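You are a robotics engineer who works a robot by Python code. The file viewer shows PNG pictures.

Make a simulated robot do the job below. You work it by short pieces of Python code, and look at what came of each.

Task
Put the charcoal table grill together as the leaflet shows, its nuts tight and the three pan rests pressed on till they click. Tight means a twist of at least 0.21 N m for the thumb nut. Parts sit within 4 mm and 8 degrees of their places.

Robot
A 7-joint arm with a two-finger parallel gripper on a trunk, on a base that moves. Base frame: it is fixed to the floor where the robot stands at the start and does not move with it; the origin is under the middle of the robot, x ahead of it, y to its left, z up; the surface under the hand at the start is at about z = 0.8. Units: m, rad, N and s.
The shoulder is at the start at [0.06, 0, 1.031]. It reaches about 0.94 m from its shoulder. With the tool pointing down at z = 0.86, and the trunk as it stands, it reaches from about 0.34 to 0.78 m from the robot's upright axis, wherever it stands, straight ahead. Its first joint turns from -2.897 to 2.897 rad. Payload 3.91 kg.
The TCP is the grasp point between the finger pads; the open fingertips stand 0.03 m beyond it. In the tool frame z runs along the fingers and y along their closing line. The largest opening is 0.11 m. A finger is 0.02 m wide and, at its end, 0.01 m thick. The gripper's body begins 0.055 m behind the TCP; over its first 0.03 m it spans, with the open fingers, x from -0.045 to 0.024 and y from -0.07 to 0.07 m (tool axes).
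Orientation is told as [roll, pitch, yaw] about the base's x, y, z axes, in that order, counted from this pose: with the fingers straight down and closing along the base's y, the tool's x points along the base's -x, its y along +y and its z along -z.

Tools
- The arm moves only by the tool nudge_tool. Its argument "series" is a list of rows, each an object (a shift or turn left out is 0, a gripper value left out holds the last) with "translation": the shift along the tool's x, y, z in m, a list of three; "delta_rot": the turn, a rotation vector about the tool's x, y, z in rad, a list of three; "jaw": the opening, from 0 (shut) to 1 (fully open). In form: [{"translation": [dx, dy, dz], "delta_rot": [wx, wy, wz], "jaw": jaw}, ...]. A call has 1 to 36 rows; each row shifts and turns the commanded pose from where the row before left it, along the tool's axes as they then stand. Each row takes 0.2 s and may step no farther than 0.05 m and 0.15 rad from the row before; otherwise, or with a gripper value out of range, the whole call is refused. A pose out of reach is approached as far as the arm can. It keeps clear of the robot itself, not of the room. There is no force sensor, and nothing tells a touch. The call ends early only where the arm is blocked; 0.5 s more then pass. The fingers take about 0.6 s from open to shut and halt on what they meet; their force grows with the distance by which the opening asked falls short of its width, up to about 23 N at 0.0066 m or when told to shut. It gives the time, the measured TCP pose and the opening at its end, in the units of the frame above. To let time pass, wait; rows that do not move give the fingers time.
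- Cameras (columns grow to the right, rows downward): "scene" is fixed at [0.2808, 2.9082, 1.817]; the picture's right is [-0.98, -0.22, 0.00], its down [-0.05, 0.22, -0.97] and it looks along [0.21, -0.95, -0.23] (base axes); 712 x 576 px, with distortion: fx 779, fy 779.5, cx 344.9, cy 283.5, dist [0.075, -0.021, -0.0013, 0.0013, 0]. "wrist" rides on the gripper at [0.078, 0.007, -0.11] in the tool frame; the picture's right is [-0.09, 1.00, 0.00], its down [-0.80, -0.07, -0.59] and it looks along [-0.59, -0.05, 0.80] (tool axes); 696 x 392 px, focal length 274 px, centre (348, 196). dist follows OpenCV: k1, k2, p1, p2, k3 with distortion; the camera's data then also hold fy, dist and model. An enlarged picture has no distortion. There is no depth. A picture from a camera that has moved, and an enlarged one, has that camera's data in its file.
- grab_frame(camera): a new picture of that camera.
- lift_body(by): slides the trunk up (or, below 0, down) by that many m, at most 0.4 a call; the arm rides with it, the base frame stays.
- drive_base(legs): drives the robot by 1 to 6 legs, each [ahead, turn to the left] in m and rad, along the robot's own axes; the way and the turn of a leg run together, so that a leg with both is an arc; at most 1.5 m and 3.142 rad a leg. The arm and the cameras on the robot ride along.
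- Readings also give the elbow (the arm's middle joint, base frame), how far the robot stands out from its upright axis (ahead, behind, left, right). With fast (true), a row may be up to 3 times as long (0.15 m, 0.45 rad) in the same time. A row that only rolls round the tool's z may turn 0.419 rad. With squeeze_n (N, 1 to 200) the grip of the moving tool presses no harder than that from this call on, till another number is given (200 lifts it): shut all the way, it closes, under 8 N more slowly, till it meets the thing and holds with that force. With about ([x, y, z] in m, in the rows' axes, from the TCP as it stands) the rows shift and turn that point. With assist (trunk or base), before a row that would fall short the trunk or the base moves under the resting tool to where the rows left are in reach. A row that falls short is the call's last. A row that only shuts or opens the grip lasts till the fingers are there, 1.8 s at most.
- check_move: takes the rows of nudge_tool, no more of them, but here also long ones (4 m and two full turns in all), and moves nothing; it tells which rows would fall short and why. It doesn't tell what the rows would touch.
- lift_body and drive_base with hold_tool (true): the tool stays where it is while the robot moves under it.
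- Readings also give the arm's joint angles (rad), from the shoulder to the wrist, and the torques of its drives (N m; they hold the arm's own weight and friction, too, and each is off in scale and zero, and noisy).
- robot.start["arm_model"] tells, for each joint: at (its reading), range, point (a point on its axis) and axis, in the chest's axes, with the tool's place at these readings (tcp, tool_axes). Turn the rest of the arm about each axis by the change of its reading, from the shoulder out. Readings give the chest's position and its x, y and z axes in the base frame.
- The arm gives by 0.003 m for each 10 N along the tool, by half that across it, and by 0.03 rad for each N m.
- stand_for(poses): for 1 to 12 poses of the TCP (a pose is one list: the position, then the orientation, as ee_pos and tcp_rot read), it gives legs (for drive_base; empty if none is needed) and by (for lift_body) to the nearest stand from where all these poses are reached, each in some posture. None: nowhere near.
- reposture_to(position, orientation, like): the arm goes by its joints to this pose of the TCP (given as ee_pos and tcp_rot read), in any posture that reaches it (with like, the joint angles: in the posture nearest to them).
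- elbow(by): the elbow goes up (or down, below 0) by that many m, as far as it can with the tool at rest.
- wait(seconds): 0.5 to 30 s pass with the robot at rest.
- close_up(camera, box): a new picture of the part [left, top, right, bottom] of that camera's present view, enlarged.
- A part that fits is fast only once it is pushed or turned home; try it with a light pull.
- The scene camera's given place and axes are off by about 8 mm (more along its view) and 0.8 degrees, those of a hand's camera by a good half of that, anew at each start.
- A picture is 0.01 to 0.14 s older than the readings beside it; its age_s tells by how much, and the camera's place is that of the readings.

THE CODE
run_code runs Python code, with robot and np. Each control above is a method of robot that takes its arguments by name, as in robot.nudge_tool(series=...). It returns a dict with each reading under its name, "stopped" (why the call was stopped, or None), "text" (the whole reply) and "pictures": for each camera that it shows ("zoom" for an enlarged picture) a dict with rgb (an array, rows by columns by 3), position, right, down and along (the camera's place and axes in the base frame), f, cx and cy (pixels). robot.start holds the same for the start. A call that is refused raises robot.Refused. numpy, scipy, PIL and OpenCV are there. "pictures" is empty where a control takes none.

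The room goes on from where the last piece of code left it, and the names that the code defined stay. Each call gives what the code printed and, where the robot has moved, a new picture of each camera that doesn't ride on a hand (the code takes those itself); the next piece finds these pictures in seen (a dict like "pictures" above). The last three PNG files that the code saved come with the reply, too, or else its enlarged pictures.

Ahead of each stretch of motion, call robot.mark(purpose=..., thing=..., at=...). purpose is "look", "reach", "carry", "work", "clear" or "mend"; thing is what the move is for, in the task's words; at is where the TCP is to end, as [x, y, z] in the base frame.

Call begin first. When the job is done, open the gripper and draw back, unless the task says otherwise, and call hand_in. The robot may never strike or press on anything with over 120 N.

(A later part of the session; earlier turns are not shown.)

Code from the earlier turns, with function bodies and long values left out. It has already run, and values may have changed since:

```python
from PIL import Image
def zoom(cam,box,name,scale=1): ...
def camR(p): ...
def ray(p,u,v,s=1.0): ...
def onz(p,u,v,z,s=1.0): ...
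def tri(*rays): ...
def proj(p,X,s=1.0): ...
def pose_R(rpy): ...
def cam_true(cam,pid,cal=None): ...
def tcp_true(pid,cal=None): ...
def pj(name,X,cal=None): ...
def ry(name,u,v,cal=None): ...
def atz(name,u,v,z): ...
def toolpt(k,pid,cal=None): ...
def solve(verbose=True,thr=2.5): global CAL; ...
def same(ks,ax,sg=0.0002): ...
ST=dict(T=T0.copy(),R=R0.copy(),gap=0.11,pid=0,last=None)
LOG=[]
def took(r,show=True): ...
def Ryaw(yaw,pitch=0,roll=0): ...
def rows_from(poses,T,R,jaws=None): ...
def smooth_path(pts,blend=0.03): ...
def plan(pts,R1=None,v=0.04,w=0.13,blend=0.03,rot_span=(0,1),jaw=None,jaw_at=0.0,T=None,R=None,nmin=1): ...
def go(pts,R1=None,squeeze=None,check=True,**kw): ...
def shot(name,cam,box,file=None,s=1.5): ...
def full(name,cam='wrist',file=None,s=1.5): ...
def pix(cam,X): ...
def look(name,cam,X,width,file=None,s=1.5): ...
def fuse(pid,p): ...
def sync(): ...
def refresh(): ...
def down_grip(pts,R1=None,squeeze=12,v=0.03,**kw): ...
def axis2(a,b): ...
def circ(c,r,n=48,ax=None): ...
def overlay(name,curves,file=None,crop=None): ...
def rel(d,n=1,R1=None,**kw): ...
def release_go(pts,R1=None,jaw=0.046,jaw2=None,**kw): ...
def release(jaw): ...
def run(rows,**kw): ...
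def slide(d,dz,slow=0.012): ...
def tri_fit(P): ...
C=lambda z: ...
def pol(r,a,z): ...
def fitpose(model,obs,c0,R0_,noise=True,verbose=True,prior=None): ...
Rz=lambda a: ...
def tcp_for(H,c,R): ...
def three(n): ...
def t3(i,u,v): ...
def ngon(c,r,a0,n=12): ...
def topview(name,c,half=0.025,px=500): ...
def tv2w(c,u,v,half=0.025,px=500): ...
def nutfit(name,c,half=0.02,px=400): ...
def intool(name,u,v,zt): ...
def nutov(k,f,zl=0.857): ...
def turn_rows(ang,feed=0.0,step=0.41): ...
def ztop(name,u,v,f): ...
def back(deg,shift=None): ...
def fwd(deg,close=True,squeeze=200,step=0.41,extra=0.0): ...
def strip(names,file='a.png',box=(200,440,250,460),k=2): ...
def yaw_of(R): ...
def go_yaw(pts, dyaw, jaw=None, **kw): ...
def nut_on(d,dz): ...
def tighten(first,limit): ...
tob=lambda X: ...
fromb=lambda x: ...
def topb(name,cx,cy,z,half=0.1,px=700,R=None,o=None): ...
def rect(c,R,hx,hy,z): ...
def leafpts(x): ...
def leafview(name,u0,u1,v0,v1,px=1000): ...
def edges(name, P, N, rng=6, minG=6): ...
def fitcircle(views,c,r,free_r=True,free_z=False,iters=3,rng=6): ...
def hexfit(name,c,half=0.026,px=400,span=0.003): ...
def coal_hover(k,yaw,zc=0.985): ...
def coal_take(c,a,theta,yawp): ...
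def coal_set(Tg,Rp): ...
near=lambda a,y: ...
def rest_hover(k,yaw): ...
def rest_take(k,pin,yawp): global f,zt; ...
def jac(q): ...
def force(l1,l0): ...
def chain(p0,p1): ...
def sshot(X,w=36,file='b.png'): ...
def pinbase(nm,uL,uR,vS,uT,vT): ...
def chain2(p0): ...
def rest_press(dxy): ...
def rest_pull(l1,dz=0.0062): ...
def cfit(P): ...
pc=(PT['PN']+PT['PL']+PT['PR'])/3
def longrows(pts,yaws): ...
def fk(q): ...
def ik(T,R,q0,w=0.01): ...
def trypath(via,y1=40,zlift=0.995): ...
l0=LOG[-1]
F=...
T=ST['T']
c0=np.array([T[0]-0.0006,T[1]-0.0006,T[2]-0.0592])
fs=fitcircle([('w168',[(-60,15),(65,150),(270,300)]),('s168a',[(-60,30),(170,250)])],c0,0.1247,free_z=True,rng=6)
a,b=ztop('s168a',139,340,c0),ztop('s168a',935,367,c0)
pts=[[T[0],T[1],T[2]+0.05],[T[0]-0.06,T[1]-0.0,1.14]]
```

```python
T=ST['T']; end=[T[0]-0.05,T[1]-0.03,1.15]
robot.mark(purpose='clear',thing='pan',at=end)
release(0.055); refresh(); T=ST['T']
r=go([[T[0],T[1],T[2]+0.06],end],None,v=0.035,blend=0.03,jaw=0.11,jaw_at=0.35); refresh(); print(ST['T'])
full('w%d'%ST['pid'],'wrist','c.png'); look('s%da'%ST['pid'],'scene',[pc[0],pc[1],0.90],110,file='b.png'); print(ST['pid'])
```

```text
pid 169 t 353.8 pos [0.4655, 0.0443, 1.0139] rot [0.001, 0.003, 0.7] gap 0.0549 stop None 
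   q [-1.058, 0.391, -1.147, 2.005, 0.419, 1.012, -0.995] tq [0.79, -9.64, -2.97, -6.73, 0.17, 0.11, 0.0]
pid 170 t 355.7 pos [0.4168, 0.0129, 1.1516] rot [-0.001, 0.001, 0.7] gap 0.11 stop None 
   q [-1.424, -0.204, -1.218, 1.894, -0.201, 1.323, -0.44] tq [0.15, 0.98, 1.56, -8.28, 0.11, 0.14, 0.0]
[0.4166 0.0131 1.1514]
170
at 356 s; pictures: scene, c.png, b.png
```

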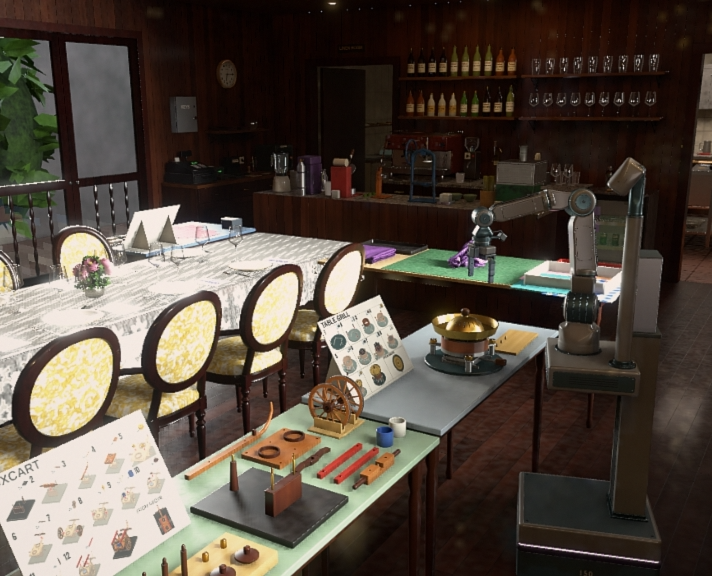

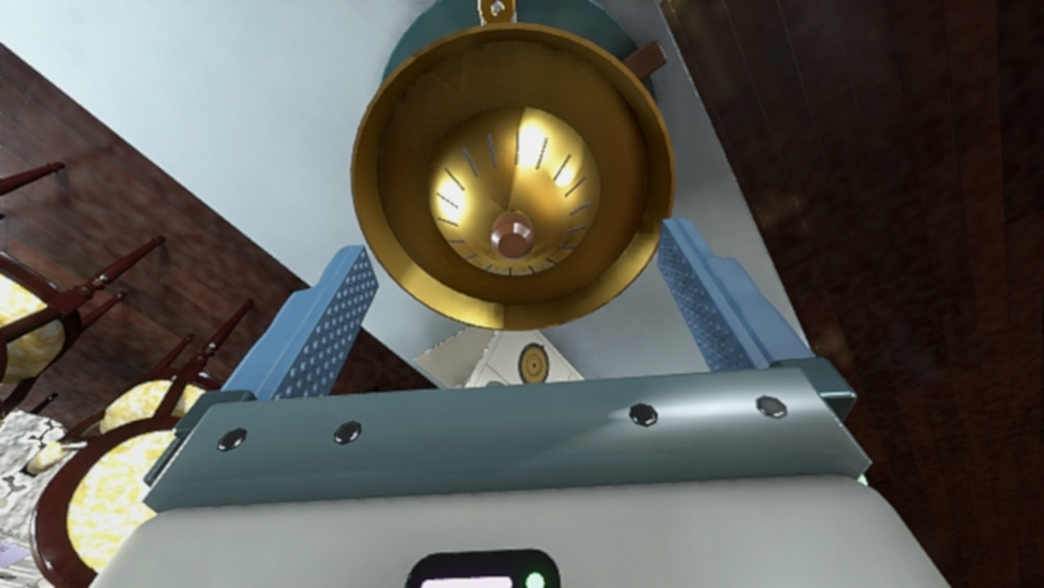

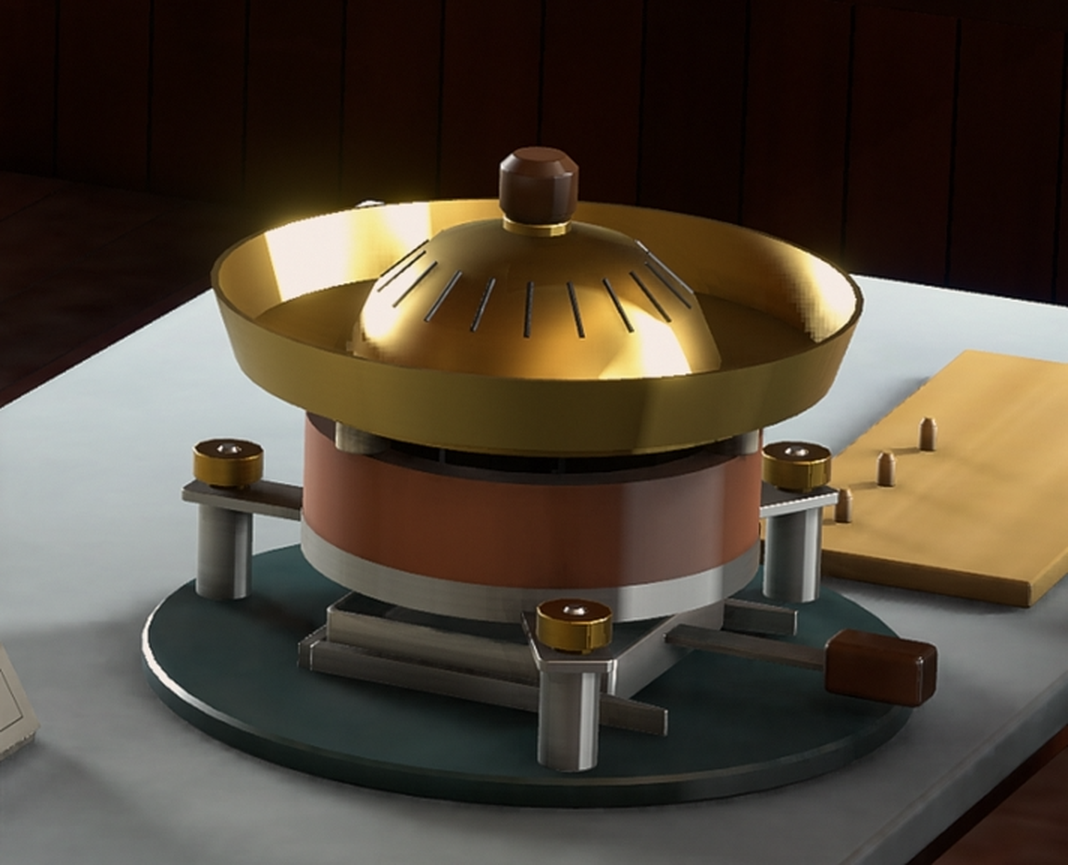

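```python
fs=fitcircle([('w170',[(-180,180)]),('s170a',[(-60,30),(170,250)])],[0.4652,0.044,0.9578],0.125,free_z=True,rng=5); print(fs,'off',fs[0][:2]-pc[:2])
print(tri(ry('w170',512,241),ry('s170a',539,155)))
a=robot.start['pictures']['scene']['rgb']; b=robot.grab_frame(camera='scene')['pictures']['scene']['rgb']
box=(260,260,600,480); A=Image.fromarray(a).crop(box).resize((1020,660),Image.LANCZOS); B=Image.fromarray(b).crop(box).resize((1020,660),Image.LANCZOS)
im=Image.new('RGB',(1020,1320)); im.paste(A,(0,0)); im.paste(B,(0,660)); im.save('a.png')
```

```text
(array([0.4656, 0.0444, 0.9576]), np.float64(0.1247438454128383), np.float64(0.2915344228803398), 292) off [ 0.0012 -0.0001]
(array([0.4648, 0.0427, 1.0102]), [0.0009673481728790946, 0.000967348172878956])
at 356 s; pictures: a.png
```

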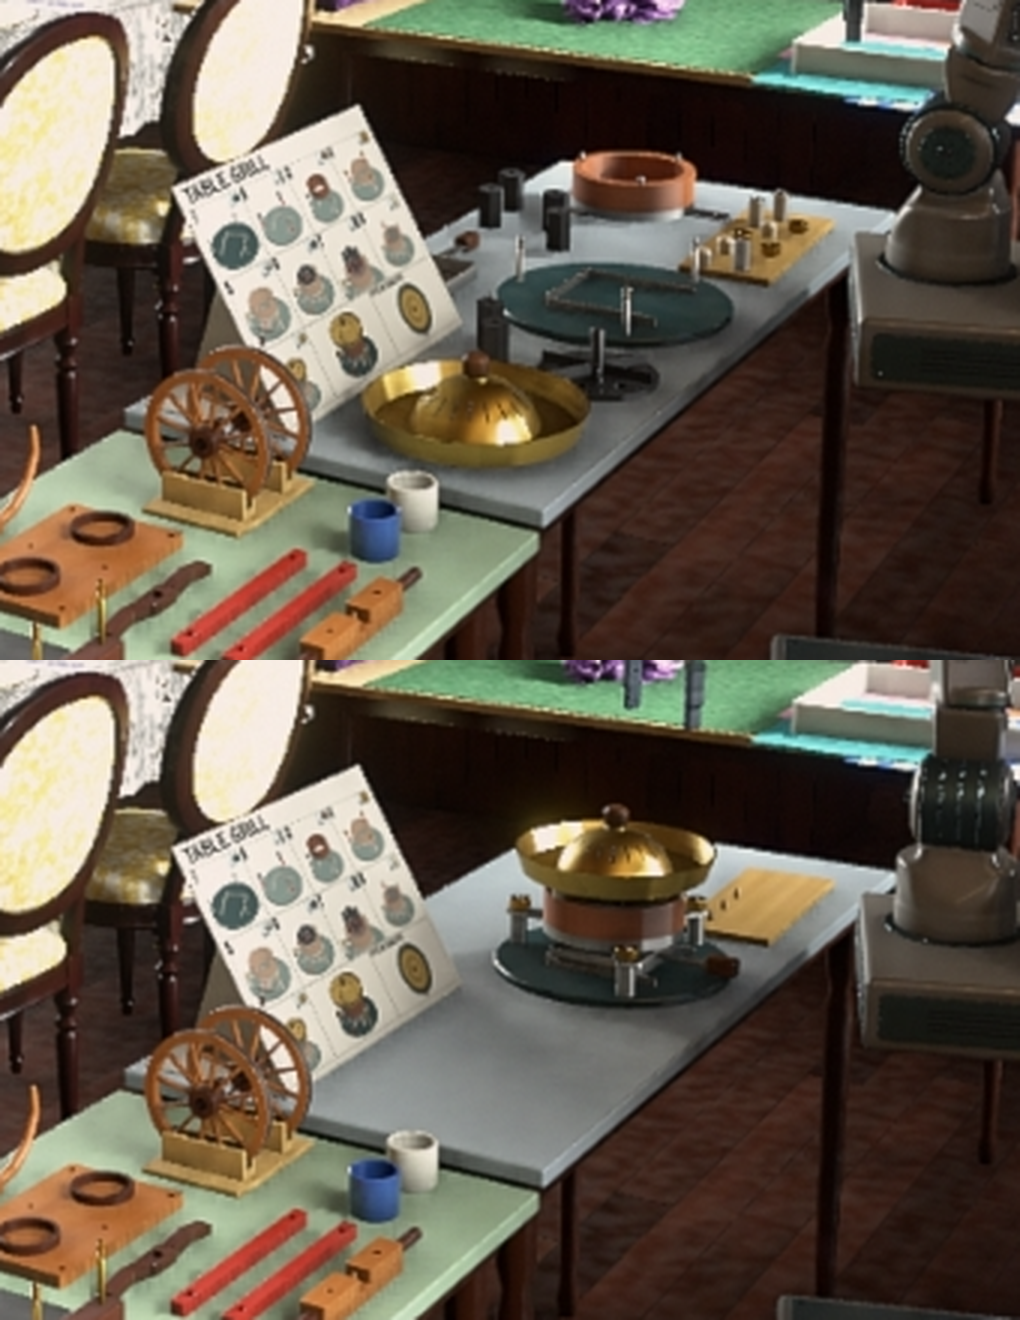

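Request:
hand_in()

```text
Handed in.
```

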